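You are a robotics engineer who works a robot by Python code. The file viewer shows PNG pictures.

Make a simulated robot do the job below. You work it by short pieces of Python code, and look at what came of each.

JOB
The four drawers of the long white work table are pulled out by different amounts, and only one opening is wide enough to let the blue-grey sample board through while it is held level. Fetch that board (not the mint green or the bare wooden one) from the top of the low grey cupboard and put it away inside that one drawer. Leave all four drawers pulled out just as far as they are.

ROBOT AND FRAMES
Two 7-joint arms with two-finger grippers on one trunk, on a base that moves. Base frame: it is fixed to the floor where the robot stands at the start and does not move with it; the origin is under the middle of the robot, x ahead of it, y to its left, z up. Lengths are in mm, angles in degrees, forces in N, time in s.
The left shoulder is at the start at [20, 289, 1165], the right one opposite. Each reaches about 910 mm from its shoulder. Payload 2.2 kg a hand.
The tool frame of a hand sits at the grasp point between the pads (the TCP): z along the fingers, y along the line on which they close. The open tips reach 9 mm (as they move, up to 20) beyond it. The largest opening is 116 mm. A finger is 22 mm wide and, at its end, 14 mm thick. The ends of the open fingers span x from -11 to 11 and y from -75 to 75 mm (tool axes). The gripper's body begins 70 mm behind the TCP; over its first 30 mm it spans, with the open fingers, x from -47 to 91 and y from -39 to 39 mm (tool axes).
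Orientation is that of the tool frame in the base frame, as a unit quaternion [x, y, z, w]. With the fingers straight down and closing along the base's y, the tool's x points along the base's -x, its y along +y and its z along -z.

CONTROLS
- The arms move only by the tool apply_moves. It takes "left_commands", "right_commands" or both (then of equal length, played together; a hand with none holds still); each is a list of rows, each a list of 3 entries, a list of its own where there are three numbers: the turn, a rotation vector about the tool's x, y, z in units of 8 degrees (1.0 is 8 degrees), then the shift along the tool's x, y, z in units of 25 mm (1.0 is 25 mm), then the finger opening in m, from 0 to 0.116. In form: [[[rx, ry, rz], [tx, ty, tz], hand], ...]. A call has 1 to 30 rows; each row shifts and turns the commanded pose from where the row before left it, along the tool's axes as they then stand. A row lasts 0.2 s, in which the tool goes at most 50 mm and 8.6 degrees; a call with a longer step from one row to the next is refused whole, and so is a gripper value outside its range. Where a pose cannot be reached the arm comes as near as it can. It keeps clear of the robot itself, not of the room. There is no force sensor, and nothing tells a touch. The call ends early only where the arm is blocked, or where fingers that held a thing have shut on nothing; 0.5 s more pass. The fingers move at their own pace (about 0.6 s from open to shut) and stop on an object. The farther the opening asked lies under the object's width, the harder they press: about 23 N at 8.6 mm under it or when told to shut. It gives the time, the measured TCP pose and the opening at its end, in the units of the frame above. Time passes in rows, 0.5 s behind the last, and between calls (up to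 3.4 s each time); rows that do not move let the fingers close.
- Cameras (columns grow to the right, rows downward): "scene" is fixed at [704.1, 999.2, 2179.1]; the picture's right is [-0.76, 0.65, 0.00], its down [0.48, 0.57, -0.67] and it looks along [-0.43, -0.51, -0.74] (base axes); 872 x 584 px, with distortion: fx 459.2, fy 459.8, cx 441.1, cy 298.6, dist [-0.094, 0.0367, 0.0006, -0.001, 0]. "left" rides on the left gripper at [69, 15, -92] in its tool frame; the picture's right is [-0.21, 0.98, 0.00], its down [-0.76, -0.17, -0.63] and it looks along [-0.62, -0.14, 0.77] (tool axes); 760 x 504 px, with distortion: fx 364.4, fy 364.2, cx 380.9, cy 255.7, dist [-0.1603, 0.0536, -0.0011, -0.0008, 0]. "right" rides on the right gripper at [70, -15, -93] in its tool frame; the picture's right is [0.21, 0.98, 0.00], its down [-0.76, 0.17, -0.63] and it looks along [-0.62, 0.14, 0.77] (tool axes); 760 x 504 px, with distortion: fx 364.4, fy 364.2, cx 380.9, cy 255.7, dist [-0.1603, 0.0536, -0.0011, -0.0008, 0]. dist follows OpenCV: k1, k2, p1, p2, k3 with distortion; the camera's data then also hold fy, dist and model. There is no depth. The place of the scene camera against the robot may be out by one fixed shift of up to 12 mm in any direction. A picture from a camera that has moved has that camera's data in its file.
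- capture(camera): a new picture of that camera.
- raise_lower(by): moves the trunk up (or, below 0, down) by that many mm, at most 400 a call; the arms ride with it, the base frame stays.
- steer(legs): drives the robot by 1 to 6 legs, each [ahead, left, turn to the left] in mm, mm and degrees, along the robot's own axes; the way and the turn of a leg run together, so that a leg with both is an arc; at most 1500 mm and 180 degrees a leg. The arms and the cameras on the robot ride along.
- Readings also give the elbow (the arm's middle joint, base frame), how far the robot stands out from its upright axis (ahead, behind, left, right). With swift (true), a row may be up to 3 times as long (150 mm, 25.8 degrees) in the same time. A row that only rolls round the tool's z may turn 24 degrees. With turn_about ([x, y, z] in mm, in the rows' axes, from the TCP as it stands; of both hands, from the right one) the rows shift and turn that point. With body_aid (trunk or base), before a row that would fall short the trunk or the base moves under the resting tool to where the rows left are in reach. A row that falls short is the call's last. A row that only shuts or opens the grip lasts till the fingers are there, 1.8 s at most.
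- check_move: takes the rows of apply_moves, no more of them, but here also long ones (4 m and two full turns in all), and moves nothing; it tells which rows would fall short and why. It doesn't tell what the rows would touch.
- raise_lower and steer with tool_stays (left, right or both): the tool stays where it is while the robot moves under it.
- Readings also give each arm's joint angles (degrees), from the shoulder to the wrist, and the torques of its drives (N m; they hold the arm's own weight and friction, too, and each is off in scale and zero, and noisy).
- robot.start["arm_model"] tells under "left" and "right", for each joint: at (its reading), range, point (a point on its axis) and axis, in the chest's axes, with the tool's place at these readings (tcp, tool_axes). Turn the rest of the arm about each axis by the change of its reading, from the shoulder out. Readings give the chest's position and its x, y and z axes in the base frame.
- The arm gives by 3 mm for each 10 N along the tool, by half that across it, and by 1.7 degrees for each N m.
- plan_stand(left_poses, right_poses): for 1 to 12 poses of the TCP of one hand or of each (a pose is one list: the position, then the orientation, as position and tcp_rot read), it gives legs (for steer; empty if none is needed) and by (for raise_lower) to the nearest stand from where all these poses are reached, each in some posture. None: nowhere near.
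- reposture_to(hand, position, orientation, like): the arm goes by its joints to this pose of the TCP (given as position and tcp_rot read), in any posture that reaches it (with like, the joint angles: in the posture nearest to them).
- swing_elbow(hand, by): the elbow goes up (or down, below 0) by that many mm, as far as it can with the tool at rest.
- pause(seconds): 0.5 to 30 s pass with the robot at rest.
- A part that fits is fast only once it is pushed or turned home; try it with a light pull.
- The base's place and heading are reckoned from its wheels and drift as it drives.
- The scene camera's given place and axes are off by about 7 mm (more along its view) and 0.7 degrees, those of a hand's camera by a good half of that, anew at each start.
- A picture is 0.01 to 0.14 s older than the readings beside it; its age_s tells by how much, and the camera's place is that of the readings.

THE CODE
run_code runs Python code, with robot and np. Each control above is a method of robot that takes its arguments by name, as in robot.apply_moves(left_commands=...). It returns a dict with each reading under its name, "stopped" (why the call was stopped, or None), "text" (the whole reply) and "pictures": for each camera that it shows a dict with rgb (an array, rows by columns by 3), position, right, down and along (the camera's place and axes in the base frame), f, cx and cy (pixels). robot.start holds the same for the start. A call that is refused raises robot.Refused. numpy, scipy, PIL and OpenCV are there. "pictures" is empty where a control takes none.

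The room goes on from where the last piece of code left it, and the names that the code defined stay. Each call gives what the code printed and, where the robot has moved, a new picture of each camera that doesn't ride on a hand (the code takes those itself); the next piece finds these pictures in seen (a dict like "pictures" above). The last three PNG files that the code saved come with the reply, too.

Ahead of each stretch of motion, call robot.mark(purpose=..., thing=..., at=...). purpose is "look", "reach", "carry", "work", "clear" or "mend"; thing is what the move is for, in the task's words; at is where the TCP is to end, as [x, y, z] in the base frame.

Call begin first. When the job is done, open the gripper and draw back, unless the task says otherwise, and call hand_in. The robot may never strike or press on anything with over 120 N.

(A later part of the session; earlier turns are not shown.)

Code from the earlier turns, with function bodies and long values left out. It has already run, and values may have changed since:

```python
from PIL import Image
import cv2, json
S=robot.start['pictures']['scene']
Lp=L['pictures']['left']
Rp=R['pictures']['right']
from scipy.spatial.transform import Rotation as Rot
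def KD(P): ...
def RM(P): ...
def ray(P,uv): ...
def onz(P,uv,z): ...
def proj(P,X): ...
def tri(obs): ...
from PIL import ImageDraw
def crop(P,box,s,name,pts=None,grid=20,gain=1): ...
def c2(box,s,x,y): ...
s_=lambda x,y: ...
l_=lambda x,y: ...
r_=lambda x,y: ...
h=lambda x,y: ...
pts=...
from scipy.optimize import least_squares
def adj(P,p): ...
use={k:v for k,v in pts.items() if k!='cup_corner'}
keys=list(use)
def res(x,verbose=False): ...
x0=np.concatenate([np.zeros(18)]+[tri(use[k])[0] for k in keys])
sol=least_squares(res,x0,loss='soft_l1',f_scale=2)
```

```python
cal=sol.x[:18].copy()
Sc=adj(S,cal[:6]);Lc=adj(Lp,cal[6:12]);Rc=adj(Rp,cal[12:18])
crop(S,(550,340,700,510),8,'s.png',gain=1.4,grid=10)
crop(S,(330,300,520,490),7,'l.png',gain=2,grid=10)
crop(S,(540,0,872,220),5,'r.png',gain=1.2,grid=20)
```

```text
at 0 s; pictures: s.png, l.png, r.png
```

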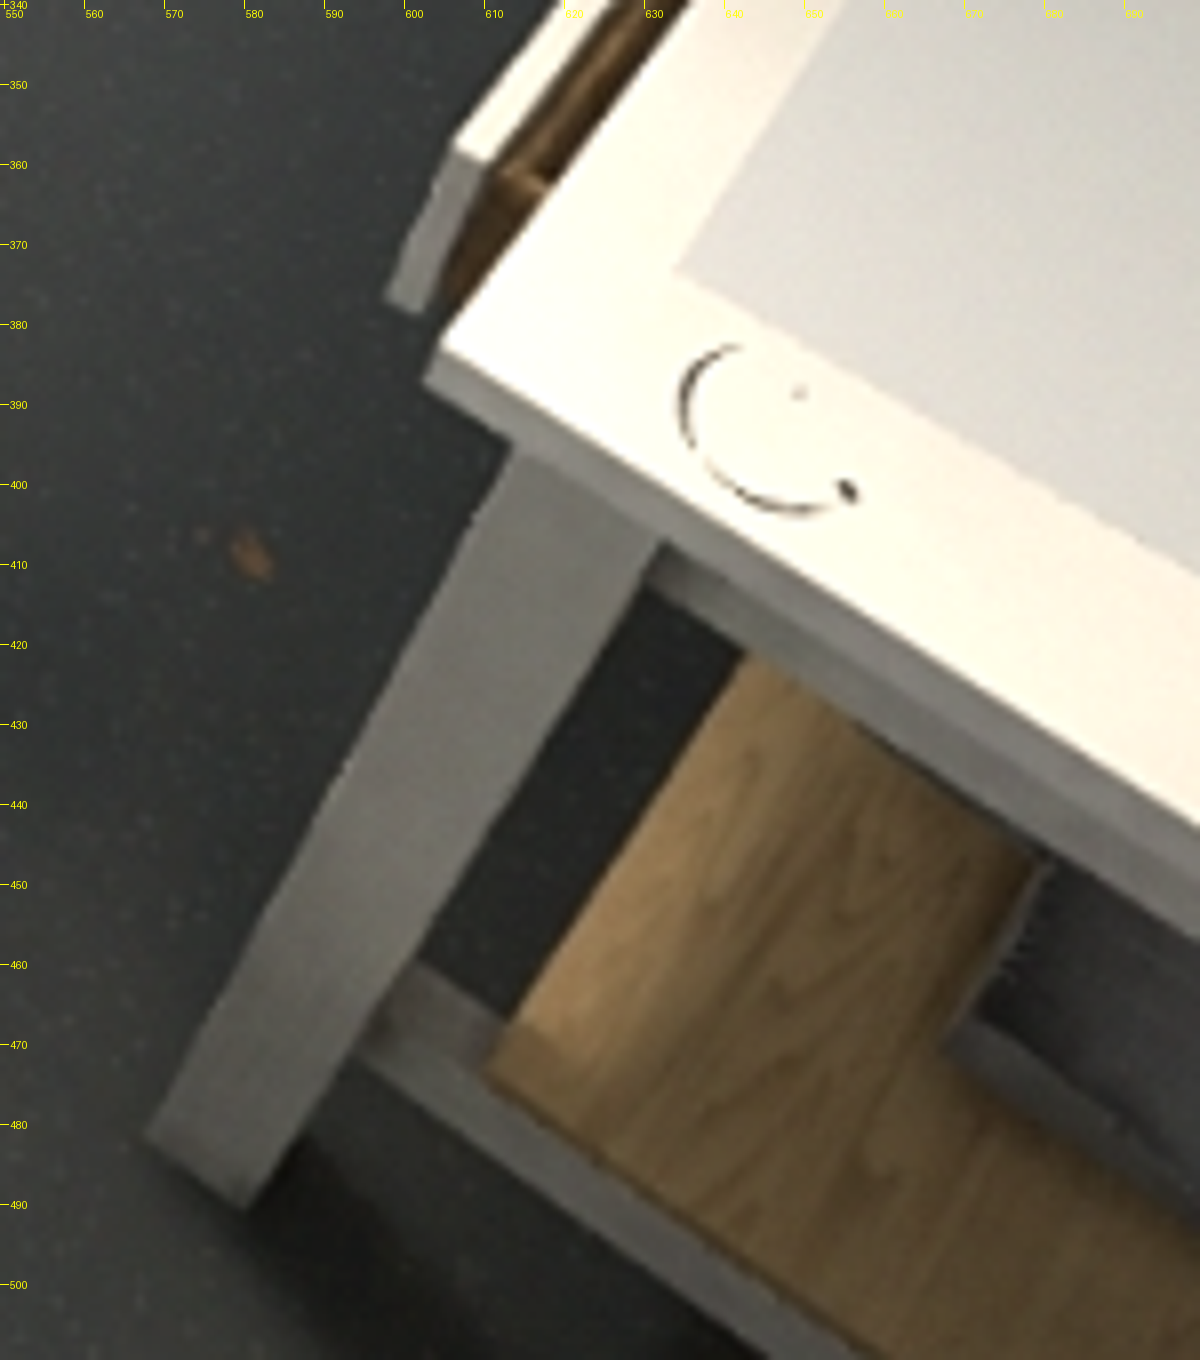

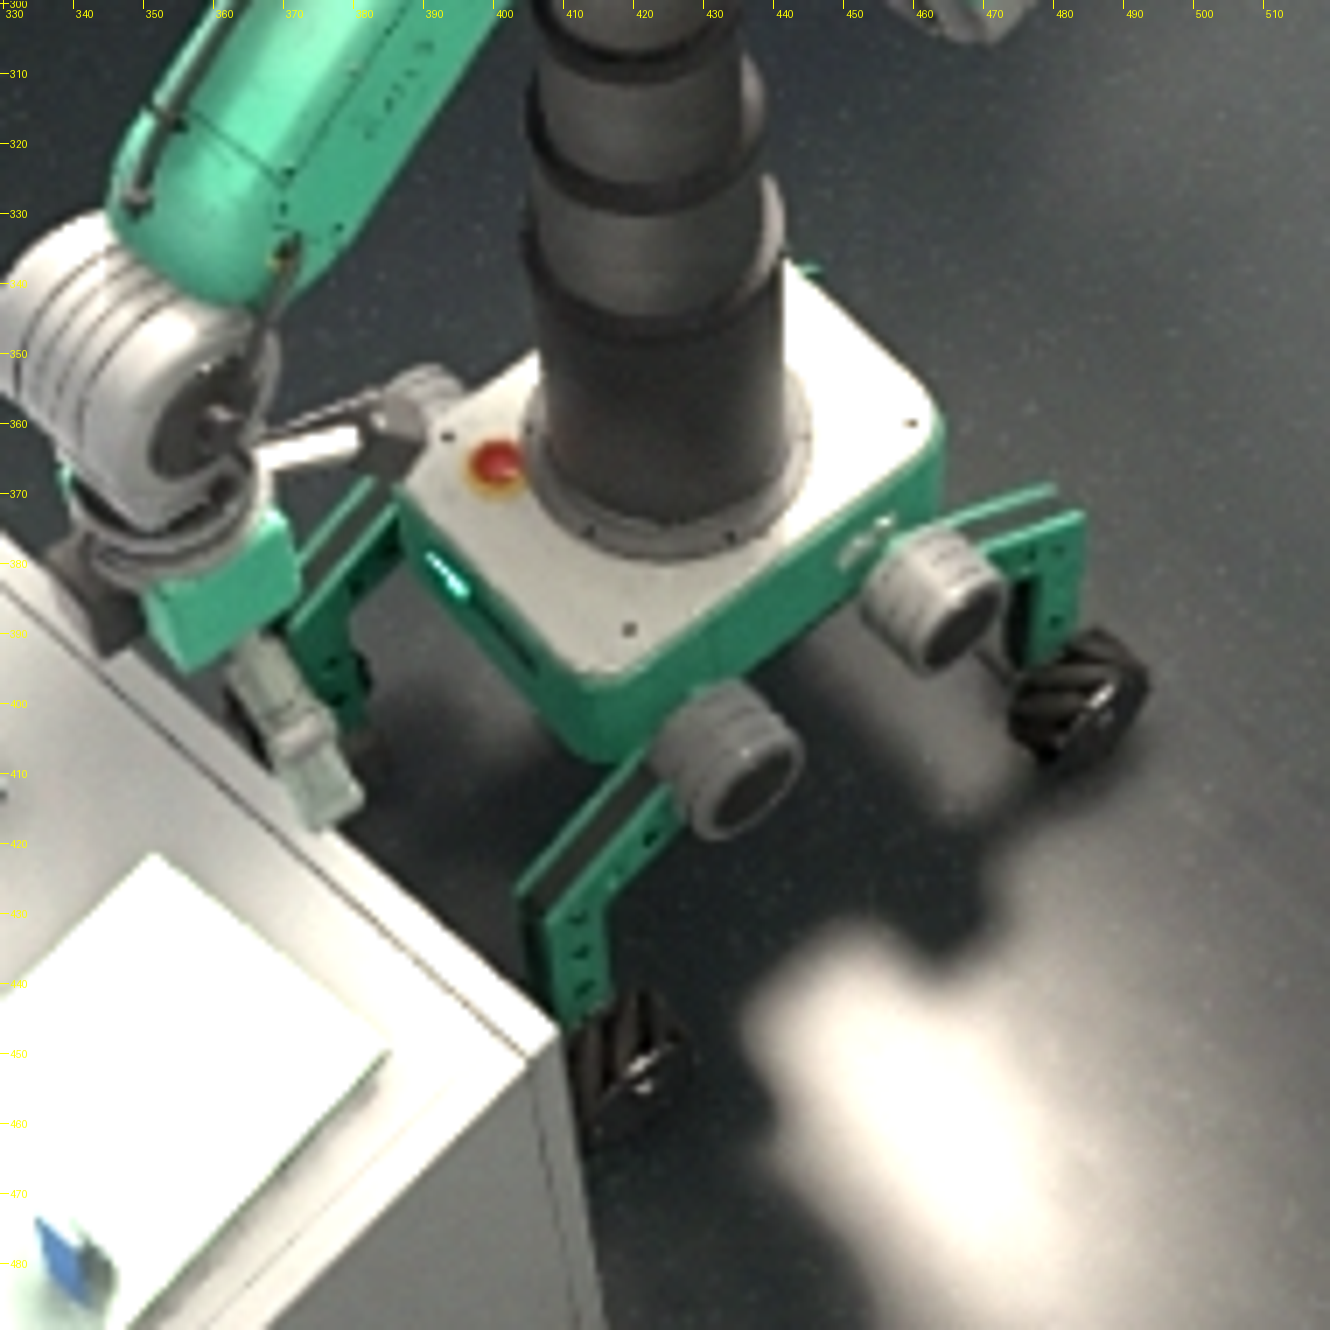

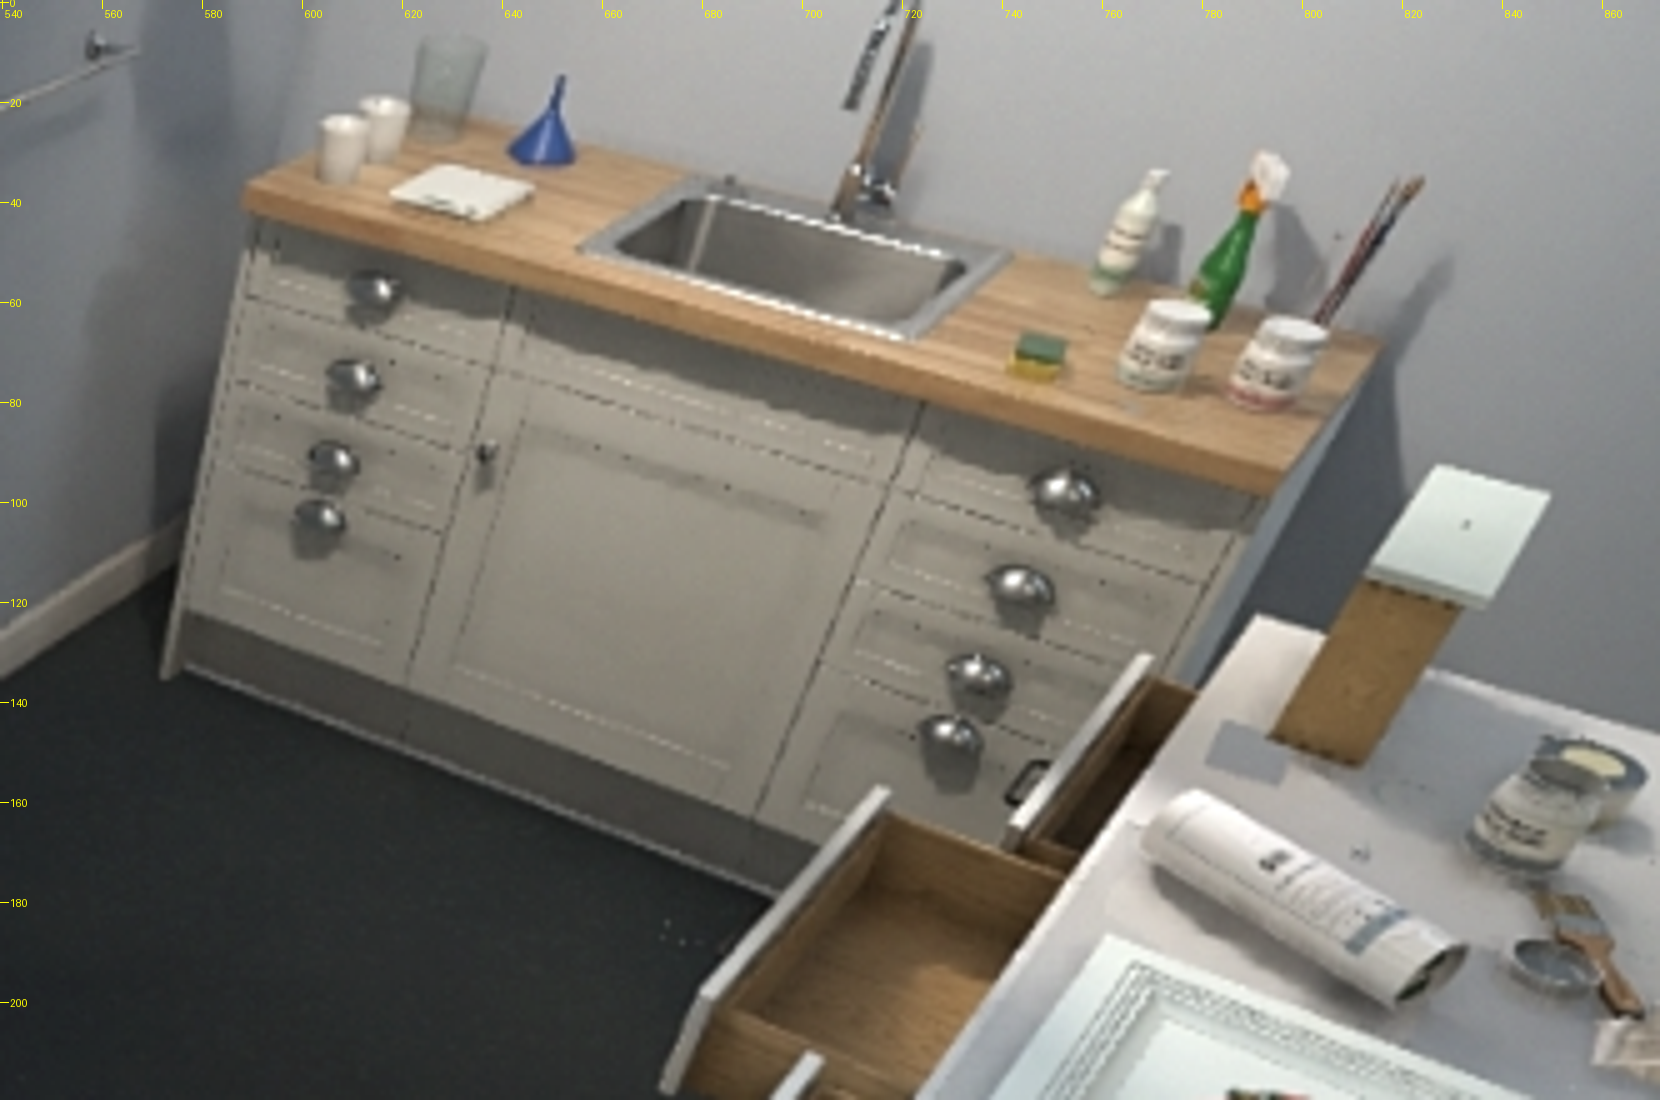

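```python
np.set_printoptions(precision=1,suppress=True)
a=lambda x,y:c2((550,340),8,x,y); d_=lambda x,y:c2((660,120),10,x,y); e=lambda x,y:c2((580,100),5,x,y); k_=lambda x,y:c2((540,0),5,x,y); w=lambda x,y:c2((330,300),7,x,y)
print('leg',onz(Sc,a(145,1135),0),onz(Sc,a(243,1210),0))
print('sink',onz(Sc,k_(165,680),0),onz(Sc,k_(770,895),0), onz(Sc,k_(243,187),900),onz(Sc,k_(1283,472),900))
print('wall',onz(Sc,h(540,637),0),onz(Sc,h(1140,232),0))
print('wheel',onz(Sc,w(1100,705),50),onz(Sc,w(640,1075),50))
print('bin',onz(Sc,h(1235,1115),300), 'cup floor',onz(Sc,h(840,1075),0))
for z in (800,850,880,900,930):
    print(z,'table',onz(Sc,a(440,343),z),onz(Sc,d_(1313,28),z),onz(Sc,a(1200,825),z))
    zz=z-35
    print('   d3 front',onz(Sc,d_(200,783),zz),onz(Sc,d_(556,367),zz),'d2',onz(Sc,e(387,838),zz),onz(Sc,e(610,550),zz),'d1',onz(Sc,e(135,1290),zz),onz(Sc,e(441,886),zz),'d4',onz(Sc,d_(820,443),zz),onz(Sc,d_(1083,103),zz))
    zz=z-55
    print('   d3 inner',onz(Sc,d_(268,812),zz),onz(Sc,d_(570,435),zz))
    print('   vert',[onz(Sc,d_(118,975),zz-q) for q in (100,120,140)],[onz(Sc,d_(525,575),zz-q) for q in (80,100,120)])
```

```text
leg [-231.4  753.5    0. ] [-240.3  821.2    0. ]
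sink [-2844.4 -1322.5     0. ] [-3067.9  -175.1     0. ] [-2808.9 -1331.    900. ] [-3019.1   246.5   900. ]
wall [  389.5 -1123.4     0. ] [-3154.7 -1606.6     0. ]
wheel [-221.8  200.3   50. ] [219.2 202.6  50. ]
bin [ -20.2 1097.8  300. ] cup floor [457.3 487.1   0. ]
800 table [-253.9  702.4  800. ] [-2816.5   341.8   800. ] [-302.3 1047.3  800. ]
   d3 front [-1512.2   279.8   765. ] [-2072.    199.8   765. ] d2 [-948.5  489.8  765. ] [-1508.8   409.2   765. ] d1 [-372.5  633.9  765. ] [-931.8  555.3  765. ] d4 [-2116.3   344.3   765. ] [-2671.5   267.7   765. ]
   d3 inner [-1548.4   307.6   745. ] [-2043.5   231.7   745. ]
   vert [array([-1500.8,   282.8,   645. ]), array([-1529.5,   273.6,   625. ]), array([-1558.3,   264.3,   605. ])] [array([-2021.8,   247.8,   665. ]), array([-2057.9,   238. ,   645. ]), array([-2093.9,   228.1,   625. ])]
850 table [-219.1  713.1  850. ] [-2688.9   365.4   850. ] [-265.7 1045.4  850. ]
   d3 front [-1433.8   305.1   815. ] [-1973.9   227.9   815. ] d2 [-890.   507.7  815. ] [-1430.5   429.9   815. ] d1 [-334.4  646.6  815. ] [-873.9  570.8  815. ] d4 [-2016.6   367.3   815. ] [-2552.2   293.4   815. ]
   d3 inner [-1469.8   331.6   795. ] [-1947.7   258.3   795. ]
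   vert [array([-1428.9,   306.1,   695. ]), array([-1457.6,   296.8,   675. ]), array([-1486.4,   287.5,   655. ])] [array([-1931.8,   272.5,   715. ]), array([-1967.8,   262.7,   695. ]), array([-2003.8,   252.8,   675. ])]
880 table [-198.2  719.5  880. ] [-2612.4   379.7   880. ] [-243.7 1044.3  880. ]
   d3 front [-1386.8   320.2   845. ] [-1915.    244.8   845. ] d2 [-854.9  518.4  845. ] [-1383.5   442.3   845. ] d1 [-311.5  654.3  845. ] [-839.1  580.2  845. ] d4 [-1956.8   381.1   845. ] [-2480.6   308.9   845. ]
   d3 inner [-1422.7   346.    825. ] [-1890.2   274.3   825. ]
   vert [array([-1385.7,   320. ,   725. ]), array([-1414.5,   310.7,   705. ]), array([-1443.3,   301.4,   685. ])] [array([-1877.8,   287.3,   745. ]), array([-1913.8,   277.5,   725. ]), array([-1949.8,   267.6,   705. ])]
900 table [-184.3  723.7  900. ] [-2561.3   389.1   900. ] [-229.1 1043.6  900. ]
   d3 front [-1355.4   330.4   865. ] [-1875.7   256.    865. ] d2 [-831.5  525.6  865. ] [-1352.2   450.6   865. ] d1 [-296.2  659.4  865. ] [-816.   586.4  865. ] d4 [-1916.9   390.3   865. ] [-2432.9   319.2   865. ]
   d3 inner [-1391.2   355.6   845. ] [-1851.9   284.9   845. ]
   vert [array([-1357. ,   329.3,   745. ]), array([-1385.7,   320. ,   725. ]), array([-1414.5,   310.7,   705. ])] [array([-1841.8,   297.2,   765. ]), array([-1877.8,   287.3,   745. ]), array([-1913.8,   277.5,   725. ])]
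930 table [-163.3  730.1  930. ] [-2484.8   403.4   930. ] [-207.1 1042.5  930. ]
   d3 front [-1308.4   345.5   895. ] [-1816.8   272.9   895. ] d2 [-796.4  536.3  895. ] [-1305.3   463.1   895. ] d1 [-273.3  667.1  895. ] [-781.2  595.7  895. ] d4 [-1857.1   404.1   895. ] [-2361.3   334.6   895. ]
   d3 inner [-1344.1   369.9   875. ] [-1794.4   300.9   875. ]
   vert [array([-1313.8,   343.2,   775. ]), array([-1342.6,   333.9,   755. ]), array([-1371.4,   324.6,   735. ])] [array([-1787.8,   312. ,   795. ]), array([-1823.8,   302.1,   775. ]), array([-1859.8,   292.3,   755. ])]
at 0 s; pictures: none, as the robot has not moved
```

```python
def ortho(P,z,x0,x1,y0,y1,s=2):
    # picture: up = +x, left = +y
    xs=np.arange(x1,x0,-1/s); ys=np.arange(y1,y0,-1/s)
    X,Y=np.meshgrid(xs,ys,indexing='ij')
    uv=proj(P,np.stack([X.ravel(),Y.ravel(),np.full(X.size,z)],1)).reshape(X.shape+(2,)).astype(np.float32)
    im=Image.fromarray(cv2.remap(P['rgb'],uv[...,0],uv[...,1],cv2.INTER_CUBIC))
    d=ImageDraw.Draw(im)
    for x in range(int(-(-x0//50)*50),int(x1),50): d.line([(0,(x1-x)*s),(10,(x1-x)*s)],fill='yellow');d.text((12,(x1-x)*s-5),str(x),fill='yellow')
    for y in range(int(-(-y0//50)*50),int(y1),50): d.line([((y1-y)*s,0),((y1-y)*s,10)],fill='yellow');d.text(((y1-y)*s-8,12),str(y),fill='yellow')
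    return im
ims=[ortho(P,892,400,780,-20,300,2) for P in (Sc,Lc,Rc)]
Image.fromarray(np.hstack([np.array(i) for i in ims])).save('s.png')
crop(Lp,(450,0,530,50),14,'l.png',grid=10)
crop(Rp,(220,120,300,180),14,'r.png',grid=10)
th=np.radians(7.9); n=np.array([np.cos(th),np.sin(th),0]); t=np.array([-np.sin(th),np.cos(th),0]); Z=np.array([0,0,1.])
nt=lambda X:np.array([X@n,X@t,X[2]])
for nm,P,uv in [('edge',Rc,r_(0,72)),('edge',Rc,r_(800,143)),('edge',Rc,r_(1550,231)),('gap',Rc,r_(0,164)),('gap',Rc,r_(800,235)),('gap',Rc,r_(1550,317)),('edge',Lc,l_(0,180)),('edge',Lc,l_(330,0)),('gap',Lc,l_(0,309)),('gap',Lc,l_(600,3)),('gap',Sc,s_(1352,788)),('edge',Sc,s_(1377,762)),('gap',Sc,s_(592,94))]:
    print(nm,nt(onz(P,uv,892)))
for nm,P,uv in [('nr',Lc,l_(154,617)),('nr',Rc,r_(228,475)),('nl',Lc,l_(1022,301)),('fl',Lc,l_(1380,890)),('fl',Rc,r_(879,1006)),('far',Rc,r_(250,957)),('far',Lc,l_(900,1008))]:
    print(nm,nt(onz(P,uv,903)))
for zz in (890,892,894,896): print('bottom',nt(onz(Lc,l_(1036,274),zz)),nt(onz(Rc,r_(224,452),zz)))
for p in [(620,260),(590,380),(500,490),(400,545)]: print('tray',nt(onz(Sc,s_(*p),929)))
```

```text
edge [485.9 -97.7 892. ]
edge [485.5  57.8 892. ]
edge [485.3 226.5 892. ]
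gap [504.7 -96.3 892. ]
gap [505.   63.5 892. ]
gap [504.8 237.3 892. ]
edge [487.   -9.7 892. ]
edge [486.5  71.2 892. ]
gap [505.5 -31.2 892. ]
gap [505.3 113.5 892. ]
gap [506.1 414.4 892. ]
edge [488.3 414.1 892. ]
gap [ 504.8 -232.6  892. ]
nr [565.6 -45.6 903. ]
nr [564.9 -44.7 903. ]
nl [573.3 155.  903. ]
fl [711.9 148.9 903. ]
fl [712.2 148.1 903. ]
far [705.1 -18.9 903. ]
far [707.6  34.2 903. ]
bottom [574.5 152.6 890. ] [567.6 -44.1 890. ]
bottom [573.8 153.8 892. ] [566.4 -44.4 892. ]
bottom [573.1 154.9 894. ] [565.1 -44.8 894. ]
bottom [572.4 156.  896. ] [563.8 -45.1 896. ]
tray [571.7 -90.3 929. ]
tray [628.4 -37.8 929. ]
tray [699.9 -17.5 929. ]
tray [753.9 -29.3 929. ]
at 0 s; pictures: s.png, l.png, r.png
```

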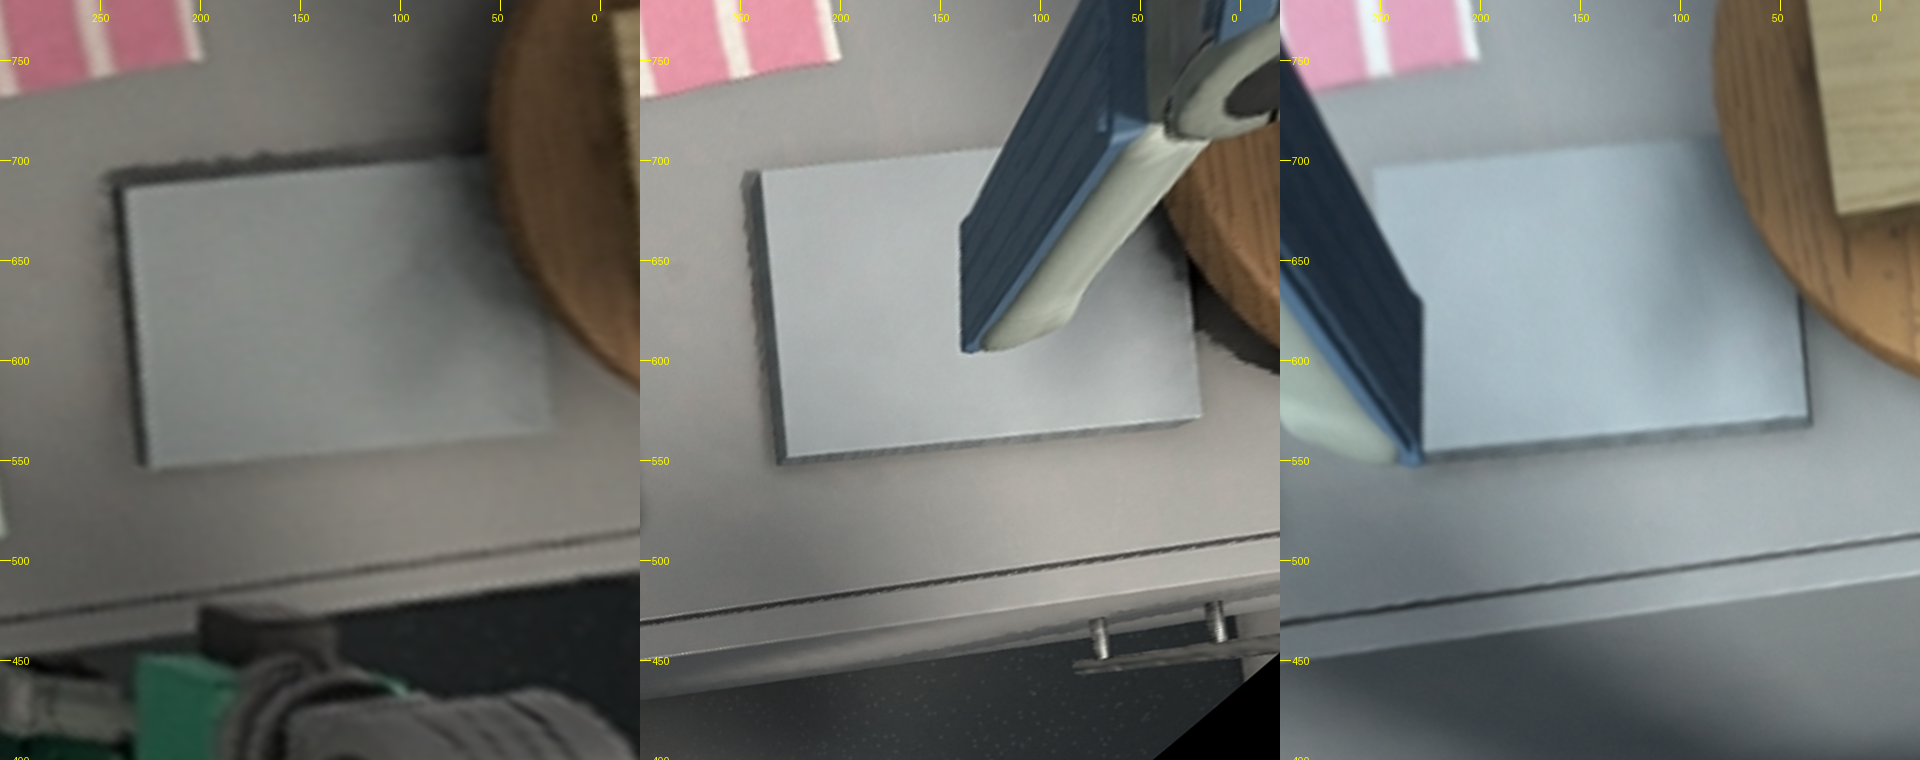

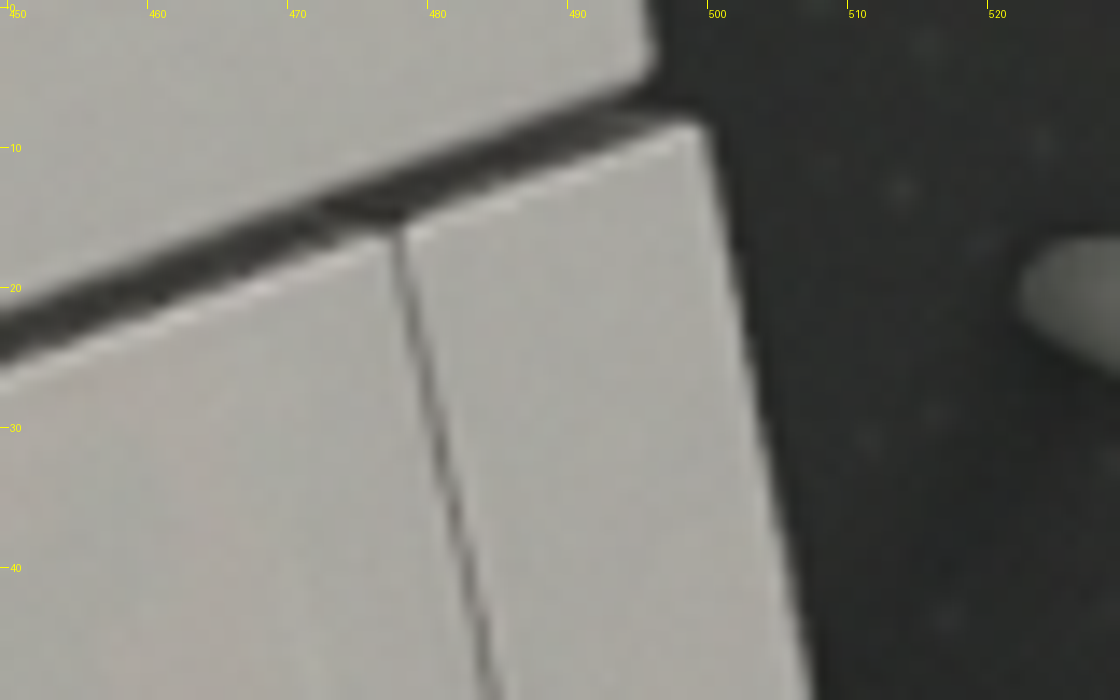

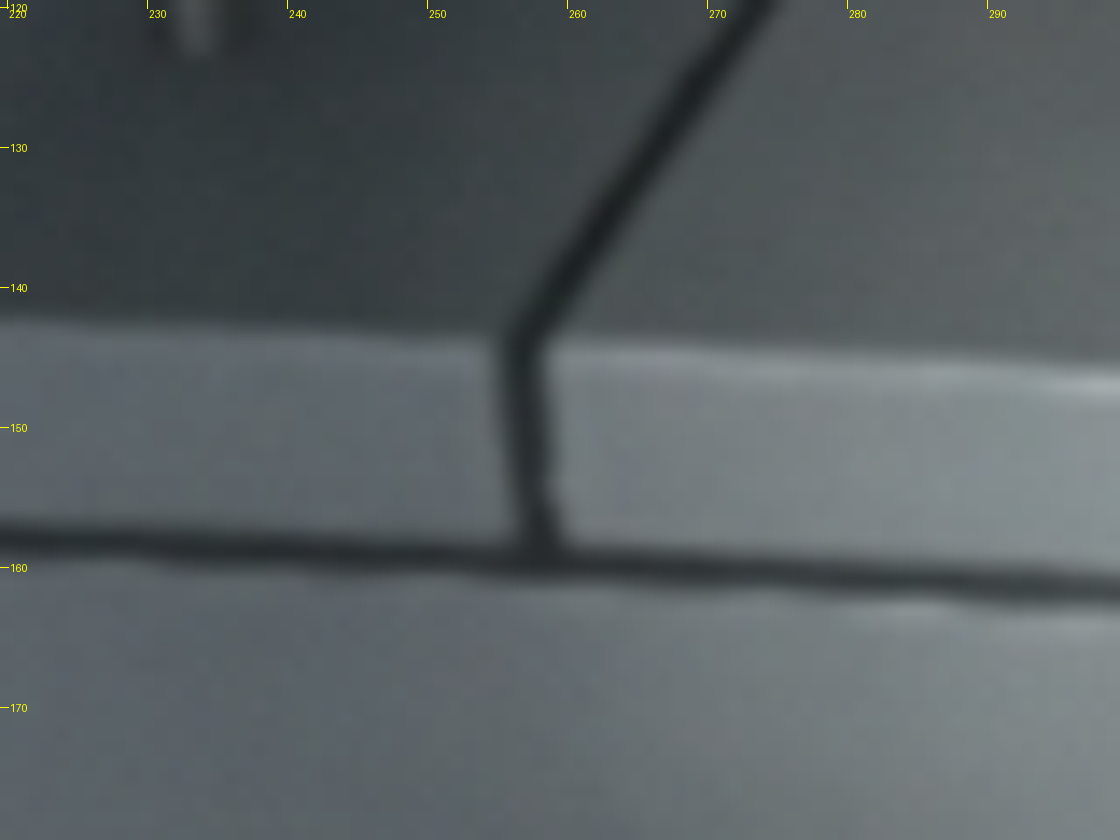

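```python
from scipy.spatial.transform import Slerp
st=dict(robot.start)
def pose(hand,s=None):
    s=s or st; return np.array(s[hand+'_position'],float),Rot.from_quat(s[hand+'_tcp_rot'])
def frame(zv,yv):
    zv=np.array(zv,float);zv/=np.linalg.norm(zv);yv=np.array(yv,float);yv-=zv*(yv@zv);yv/=np.linalg.norm(yv)
    return Rot.from_matrix(np.array([np.cross(yv,zv),yv,zv]).T)
def rows(p,R,path):
    out=[]
    for q,Q,g in path:
        out.append([(np.degrees((R.inv()*Q).as_rotvec())/8).tolist(),(R.inv().apply(q-p)/25).tolist(),float(g)]); p,R=q,Q
    return out
def line(p,R,q,Q,N,g,ease=False):
    sl=Slerp([0,1],Rot.concatenate([R,Q])); u=np.arange(1,N+1)/N
    if ease: u=np.clip(0.5*u+0.5*(1-np.cos(np.pi*u))/2,0,1)
    return [(p+(q-p)*x,sl(x),g) for x in u]
def bez(ps,R,Q,N,g):
    from math import comb
    sl=Slerp([0,1],Rot.concatenate([R,Q])); u=np.arange(1,N+1)/N; u=np.clip(0.6*u+0.4*(1-np.cos(np.pi*u))/2,0,1); m=len(ps)-1
    return [(sum(comb(m,i)*x**i*(1-x)**(m-i)*np.array(p,float) for i,p in enumerate(ps)),sl(x),g) for x in u]
W=lambda a,b,z:a*n+b*t+z*Z
AM=robot.start['arm_model']
def fk(hand,q):
    m=AM[hand];R=np.eye(3);p=np.zeros(3);P=[]
    for i in range(7):
        pt=np.array(m['point'][i]);ax=np.array(m['axis'][i]);ax=ax/np.linalg.norm(ax)
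        P.append(R@pt+p)
        r=Rot.from_rotvec(ax*np.radians(q[i]-m['at'][i])).as_matrix()
        p=p+R@(pt-r@pt);R=R@r
    return R@np.array(m['tcp'])+p,R@np.array(m['tool_axes']).T,np.array(P)
pl,Rl=pose('left');pr,Rr=pose('right')
for tilt in (0,10,20):
    a_=np.radians(tilt);QL=frame(n*np.sin(a_)-Z*np.cos(a_),t)
    path=line(pl,Rl,W(735,70,975),QL,12,.075)+line(W(735,70,975),QL,W(735,70,912),QL,3,.075)+line(W(735,70,912),QL,W(596,70,912),QL,6,.075)
    print(tilt,robot.check_move(left_commands=rows(pl,Rl,path))['text'])
for yaw in (0,20,40):
    QR=frame(Rot.from_euler('z',yaw,degrees=True).apply(n),-Z)
    path=line(pr,Rr,W(420,40,899),QR,22,.06)+line(W(420,40,899),QR,W(455,52,899),QR,2,.06)
    print('R',yaw,robot.check_move(right_commands=rows(pr,Rr,path))['text'])
QL2=frame(n,Z)
path=line(pl,Rl,W(420,52,899),QL2,22,.06)
print('L',robot.check_move(left_commands=rows(pl,Rl,path)))
```

```text
0 left hand would fall short: row 12 (row 12: the arm is stretched; short by 6.0 mm and 0.0 degrees; another posture of the arm reaches the last pose; with body_aid the robot looks for a place from which the rows are in reach)
10 every row is in reach
20 every row is in reach
R 0 right hand would fall short: row 19, 21, 22 (row 19: the arm would meet the robot's body; short by 15.0 mm and 6.0 degrees; another posture of the arm reaches the last pose; with body_aid the robot looks for a place from which the rows are in reach)
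R 20 right hand would fall short: row 20, 21, 22, 24 (row 20: joint 2, 5 at its end (1 is at the shoulder); short by 6.0 mm and 2.0 degrees; another posture of the arm reaches the last pose; with body_aid the robot looks for a place from which the rows are in reach)
R 40 right hand would fall short: row 18, 19, 20, 21, 22, 23, 24 (row 18: the arm would meet the robot's body; short by 14.0 mm and 6.0 degrees; another posture of the arm reaches the last pose; with body_aid the robot looks for a place from which the rows are in reach)
L {'stopped': None, 'text': "left hand would fall short: row 21, 22 (row 21: the arm would meet the robot's body; short by 4.0 mm and 1.0 degrees; another posture of the arm reaches the last pose; with body_aid the robot looks for a place from which the rows are in reach)", 'left hand would fall short': "row 21, 22 (row 21: the arm would meet the robot's body; short by 4.0 mm and 1.0 degrees; another posture of the arm reaches the last pose; with body_aid the robot looks for a place from which the rows are in reach)", 'pictures': {}}
at 0 s; pictures: scene
```

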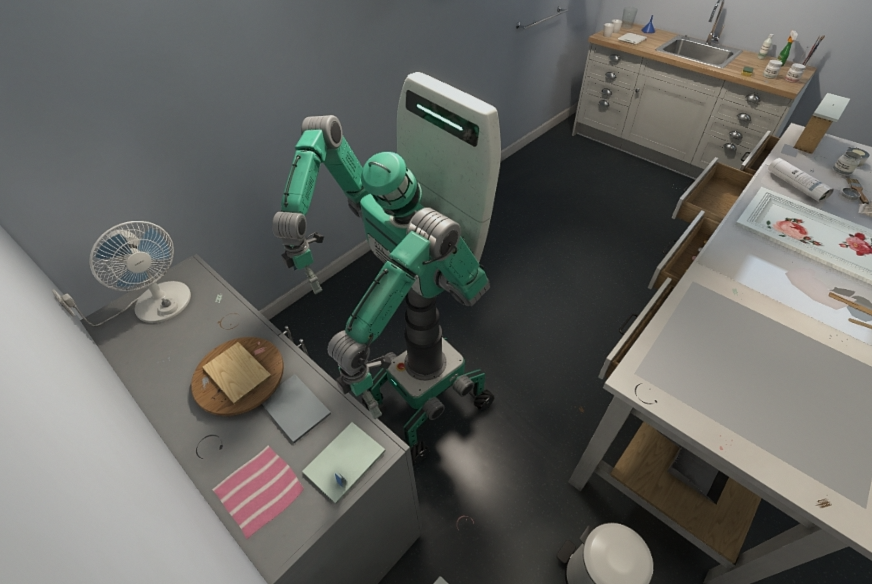

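```python
def show(r):
    for k in ('stopped','time','left_position','left_tcp_rot','left_grip_width','left_joint angles','left_joint torques','left_elbow','right_position','robot x, y, heading','chest position','stands out'):
        if k in r: print(k,r[k])
def go(path,start=None,**kw):
    global st,cmd
    p,R=start or pose('left')
    r=robot.apply_moves(left_commands=rows(p,R,path),**kw); st=r; cmd=path[-1][:2]; show(r)
    p,R=pose('left'); print('err',p-cmd[0],np.degrees((R*cmd[1].inv()).as_rotvec())); return r
def cap(c): return robot.capture(camera=c)['pictures'][c]
a_=np.radians(10);QL=frame(n*np.sin(a_)-Z*np.cos(a_),t)
tgt=W(737,70,950)
path=bez([pl,W(730,90,1060),tgt],Rl,QL,12,.075)
print(robot.check_move(left_commands=rows(pl,Rl,path))['text'])
robot.mark(purpose='reach',thing='blue-grey sample board',at=W(735,70,915).tolist())
r=go(path); print(r['text'])
L1=cap('left');R1=cap('right');S1=cap('scene');st1=st
crop(L1,(0,0,760,504),2,'l.png',grid=50);crop(R1,(340,140,640,400),5,'r.png');crop(S1,(200,300,400,480),6,'s.png')
```

```text
every row is in reach
stopped None
time 3.0
left_position [720.2, 170.5, 950.0]
left_tcp_rot [-0.067, 0.994, 0.009, 0.086]
left_grip_width 74.0
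left_joint angles [111.0, -12.4, -2.6, 44.3, 4.0, -56.9, 17.1]
left_joint torques [26.1, 0.76, -2.31, -8.26, -0.11, 0.22, 0.03]
left_elbow [362.1, 213.9, 1263.8]
right_position [397.6, -48.9, 1186.9]
robot x, y, heading [1.4, -3.8, -0.0]
chest position [5.5, 0.9, 1164.0]
stands out [755.0, 275.0, 357.0, 354.0]
err [-0.2 -0.1  0. ] [ 0.3  0.1 -0.2]
time: 3.0
left_position: [720.2, 170.5, 950.0]
left_tcp_rot: [-0.067, 0.994, 0.009, 0.086]
left_grip_width: 74.0
left_joint angles: [111.0, -12.4, -2.6, 44.3, 4.0, -56.9, 17.1]
left_joint torques: [26.1, 0.76, -2.31, -8.26, -0.11, 0.22, 0.03]
left_elbow: [362.1, 213.9, 1263.8]
right_position: [397.6, -48.9, 1186.9]
right_tcp_rot: [0.0, 1.0, -0.001, -0.001]
right_grip_width: 114.4
right_joint angles: [163.5, -2.7, 37.6, 99.5, -8.8, -65.9, 40.6]
right_joint torques: [13.79, 6.53, 1.77, -7.4, -0.14, -0.17, 0.11]
right_elbow: [145.3, -251.9, 1505.0]
left joints allow a turn about the tool's z of: [200.0, -160.0]
trunk travel left (down, up): [-309.0, 181.0]
robot x, y, heading: [1.4, -3.8, -0.0]
stands out: [755.0, 275.0, 357.0, 354.0]
chest position: [5.5, 0.9, 1164.0]
chest axes: [[1.0, 0.0, -0.0043], [0.0, 1.0, -0.0003], [0.0043, 0.0003, 1.0]]
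at 3 s; pictures: scene, l.png, r.png, s.png
```

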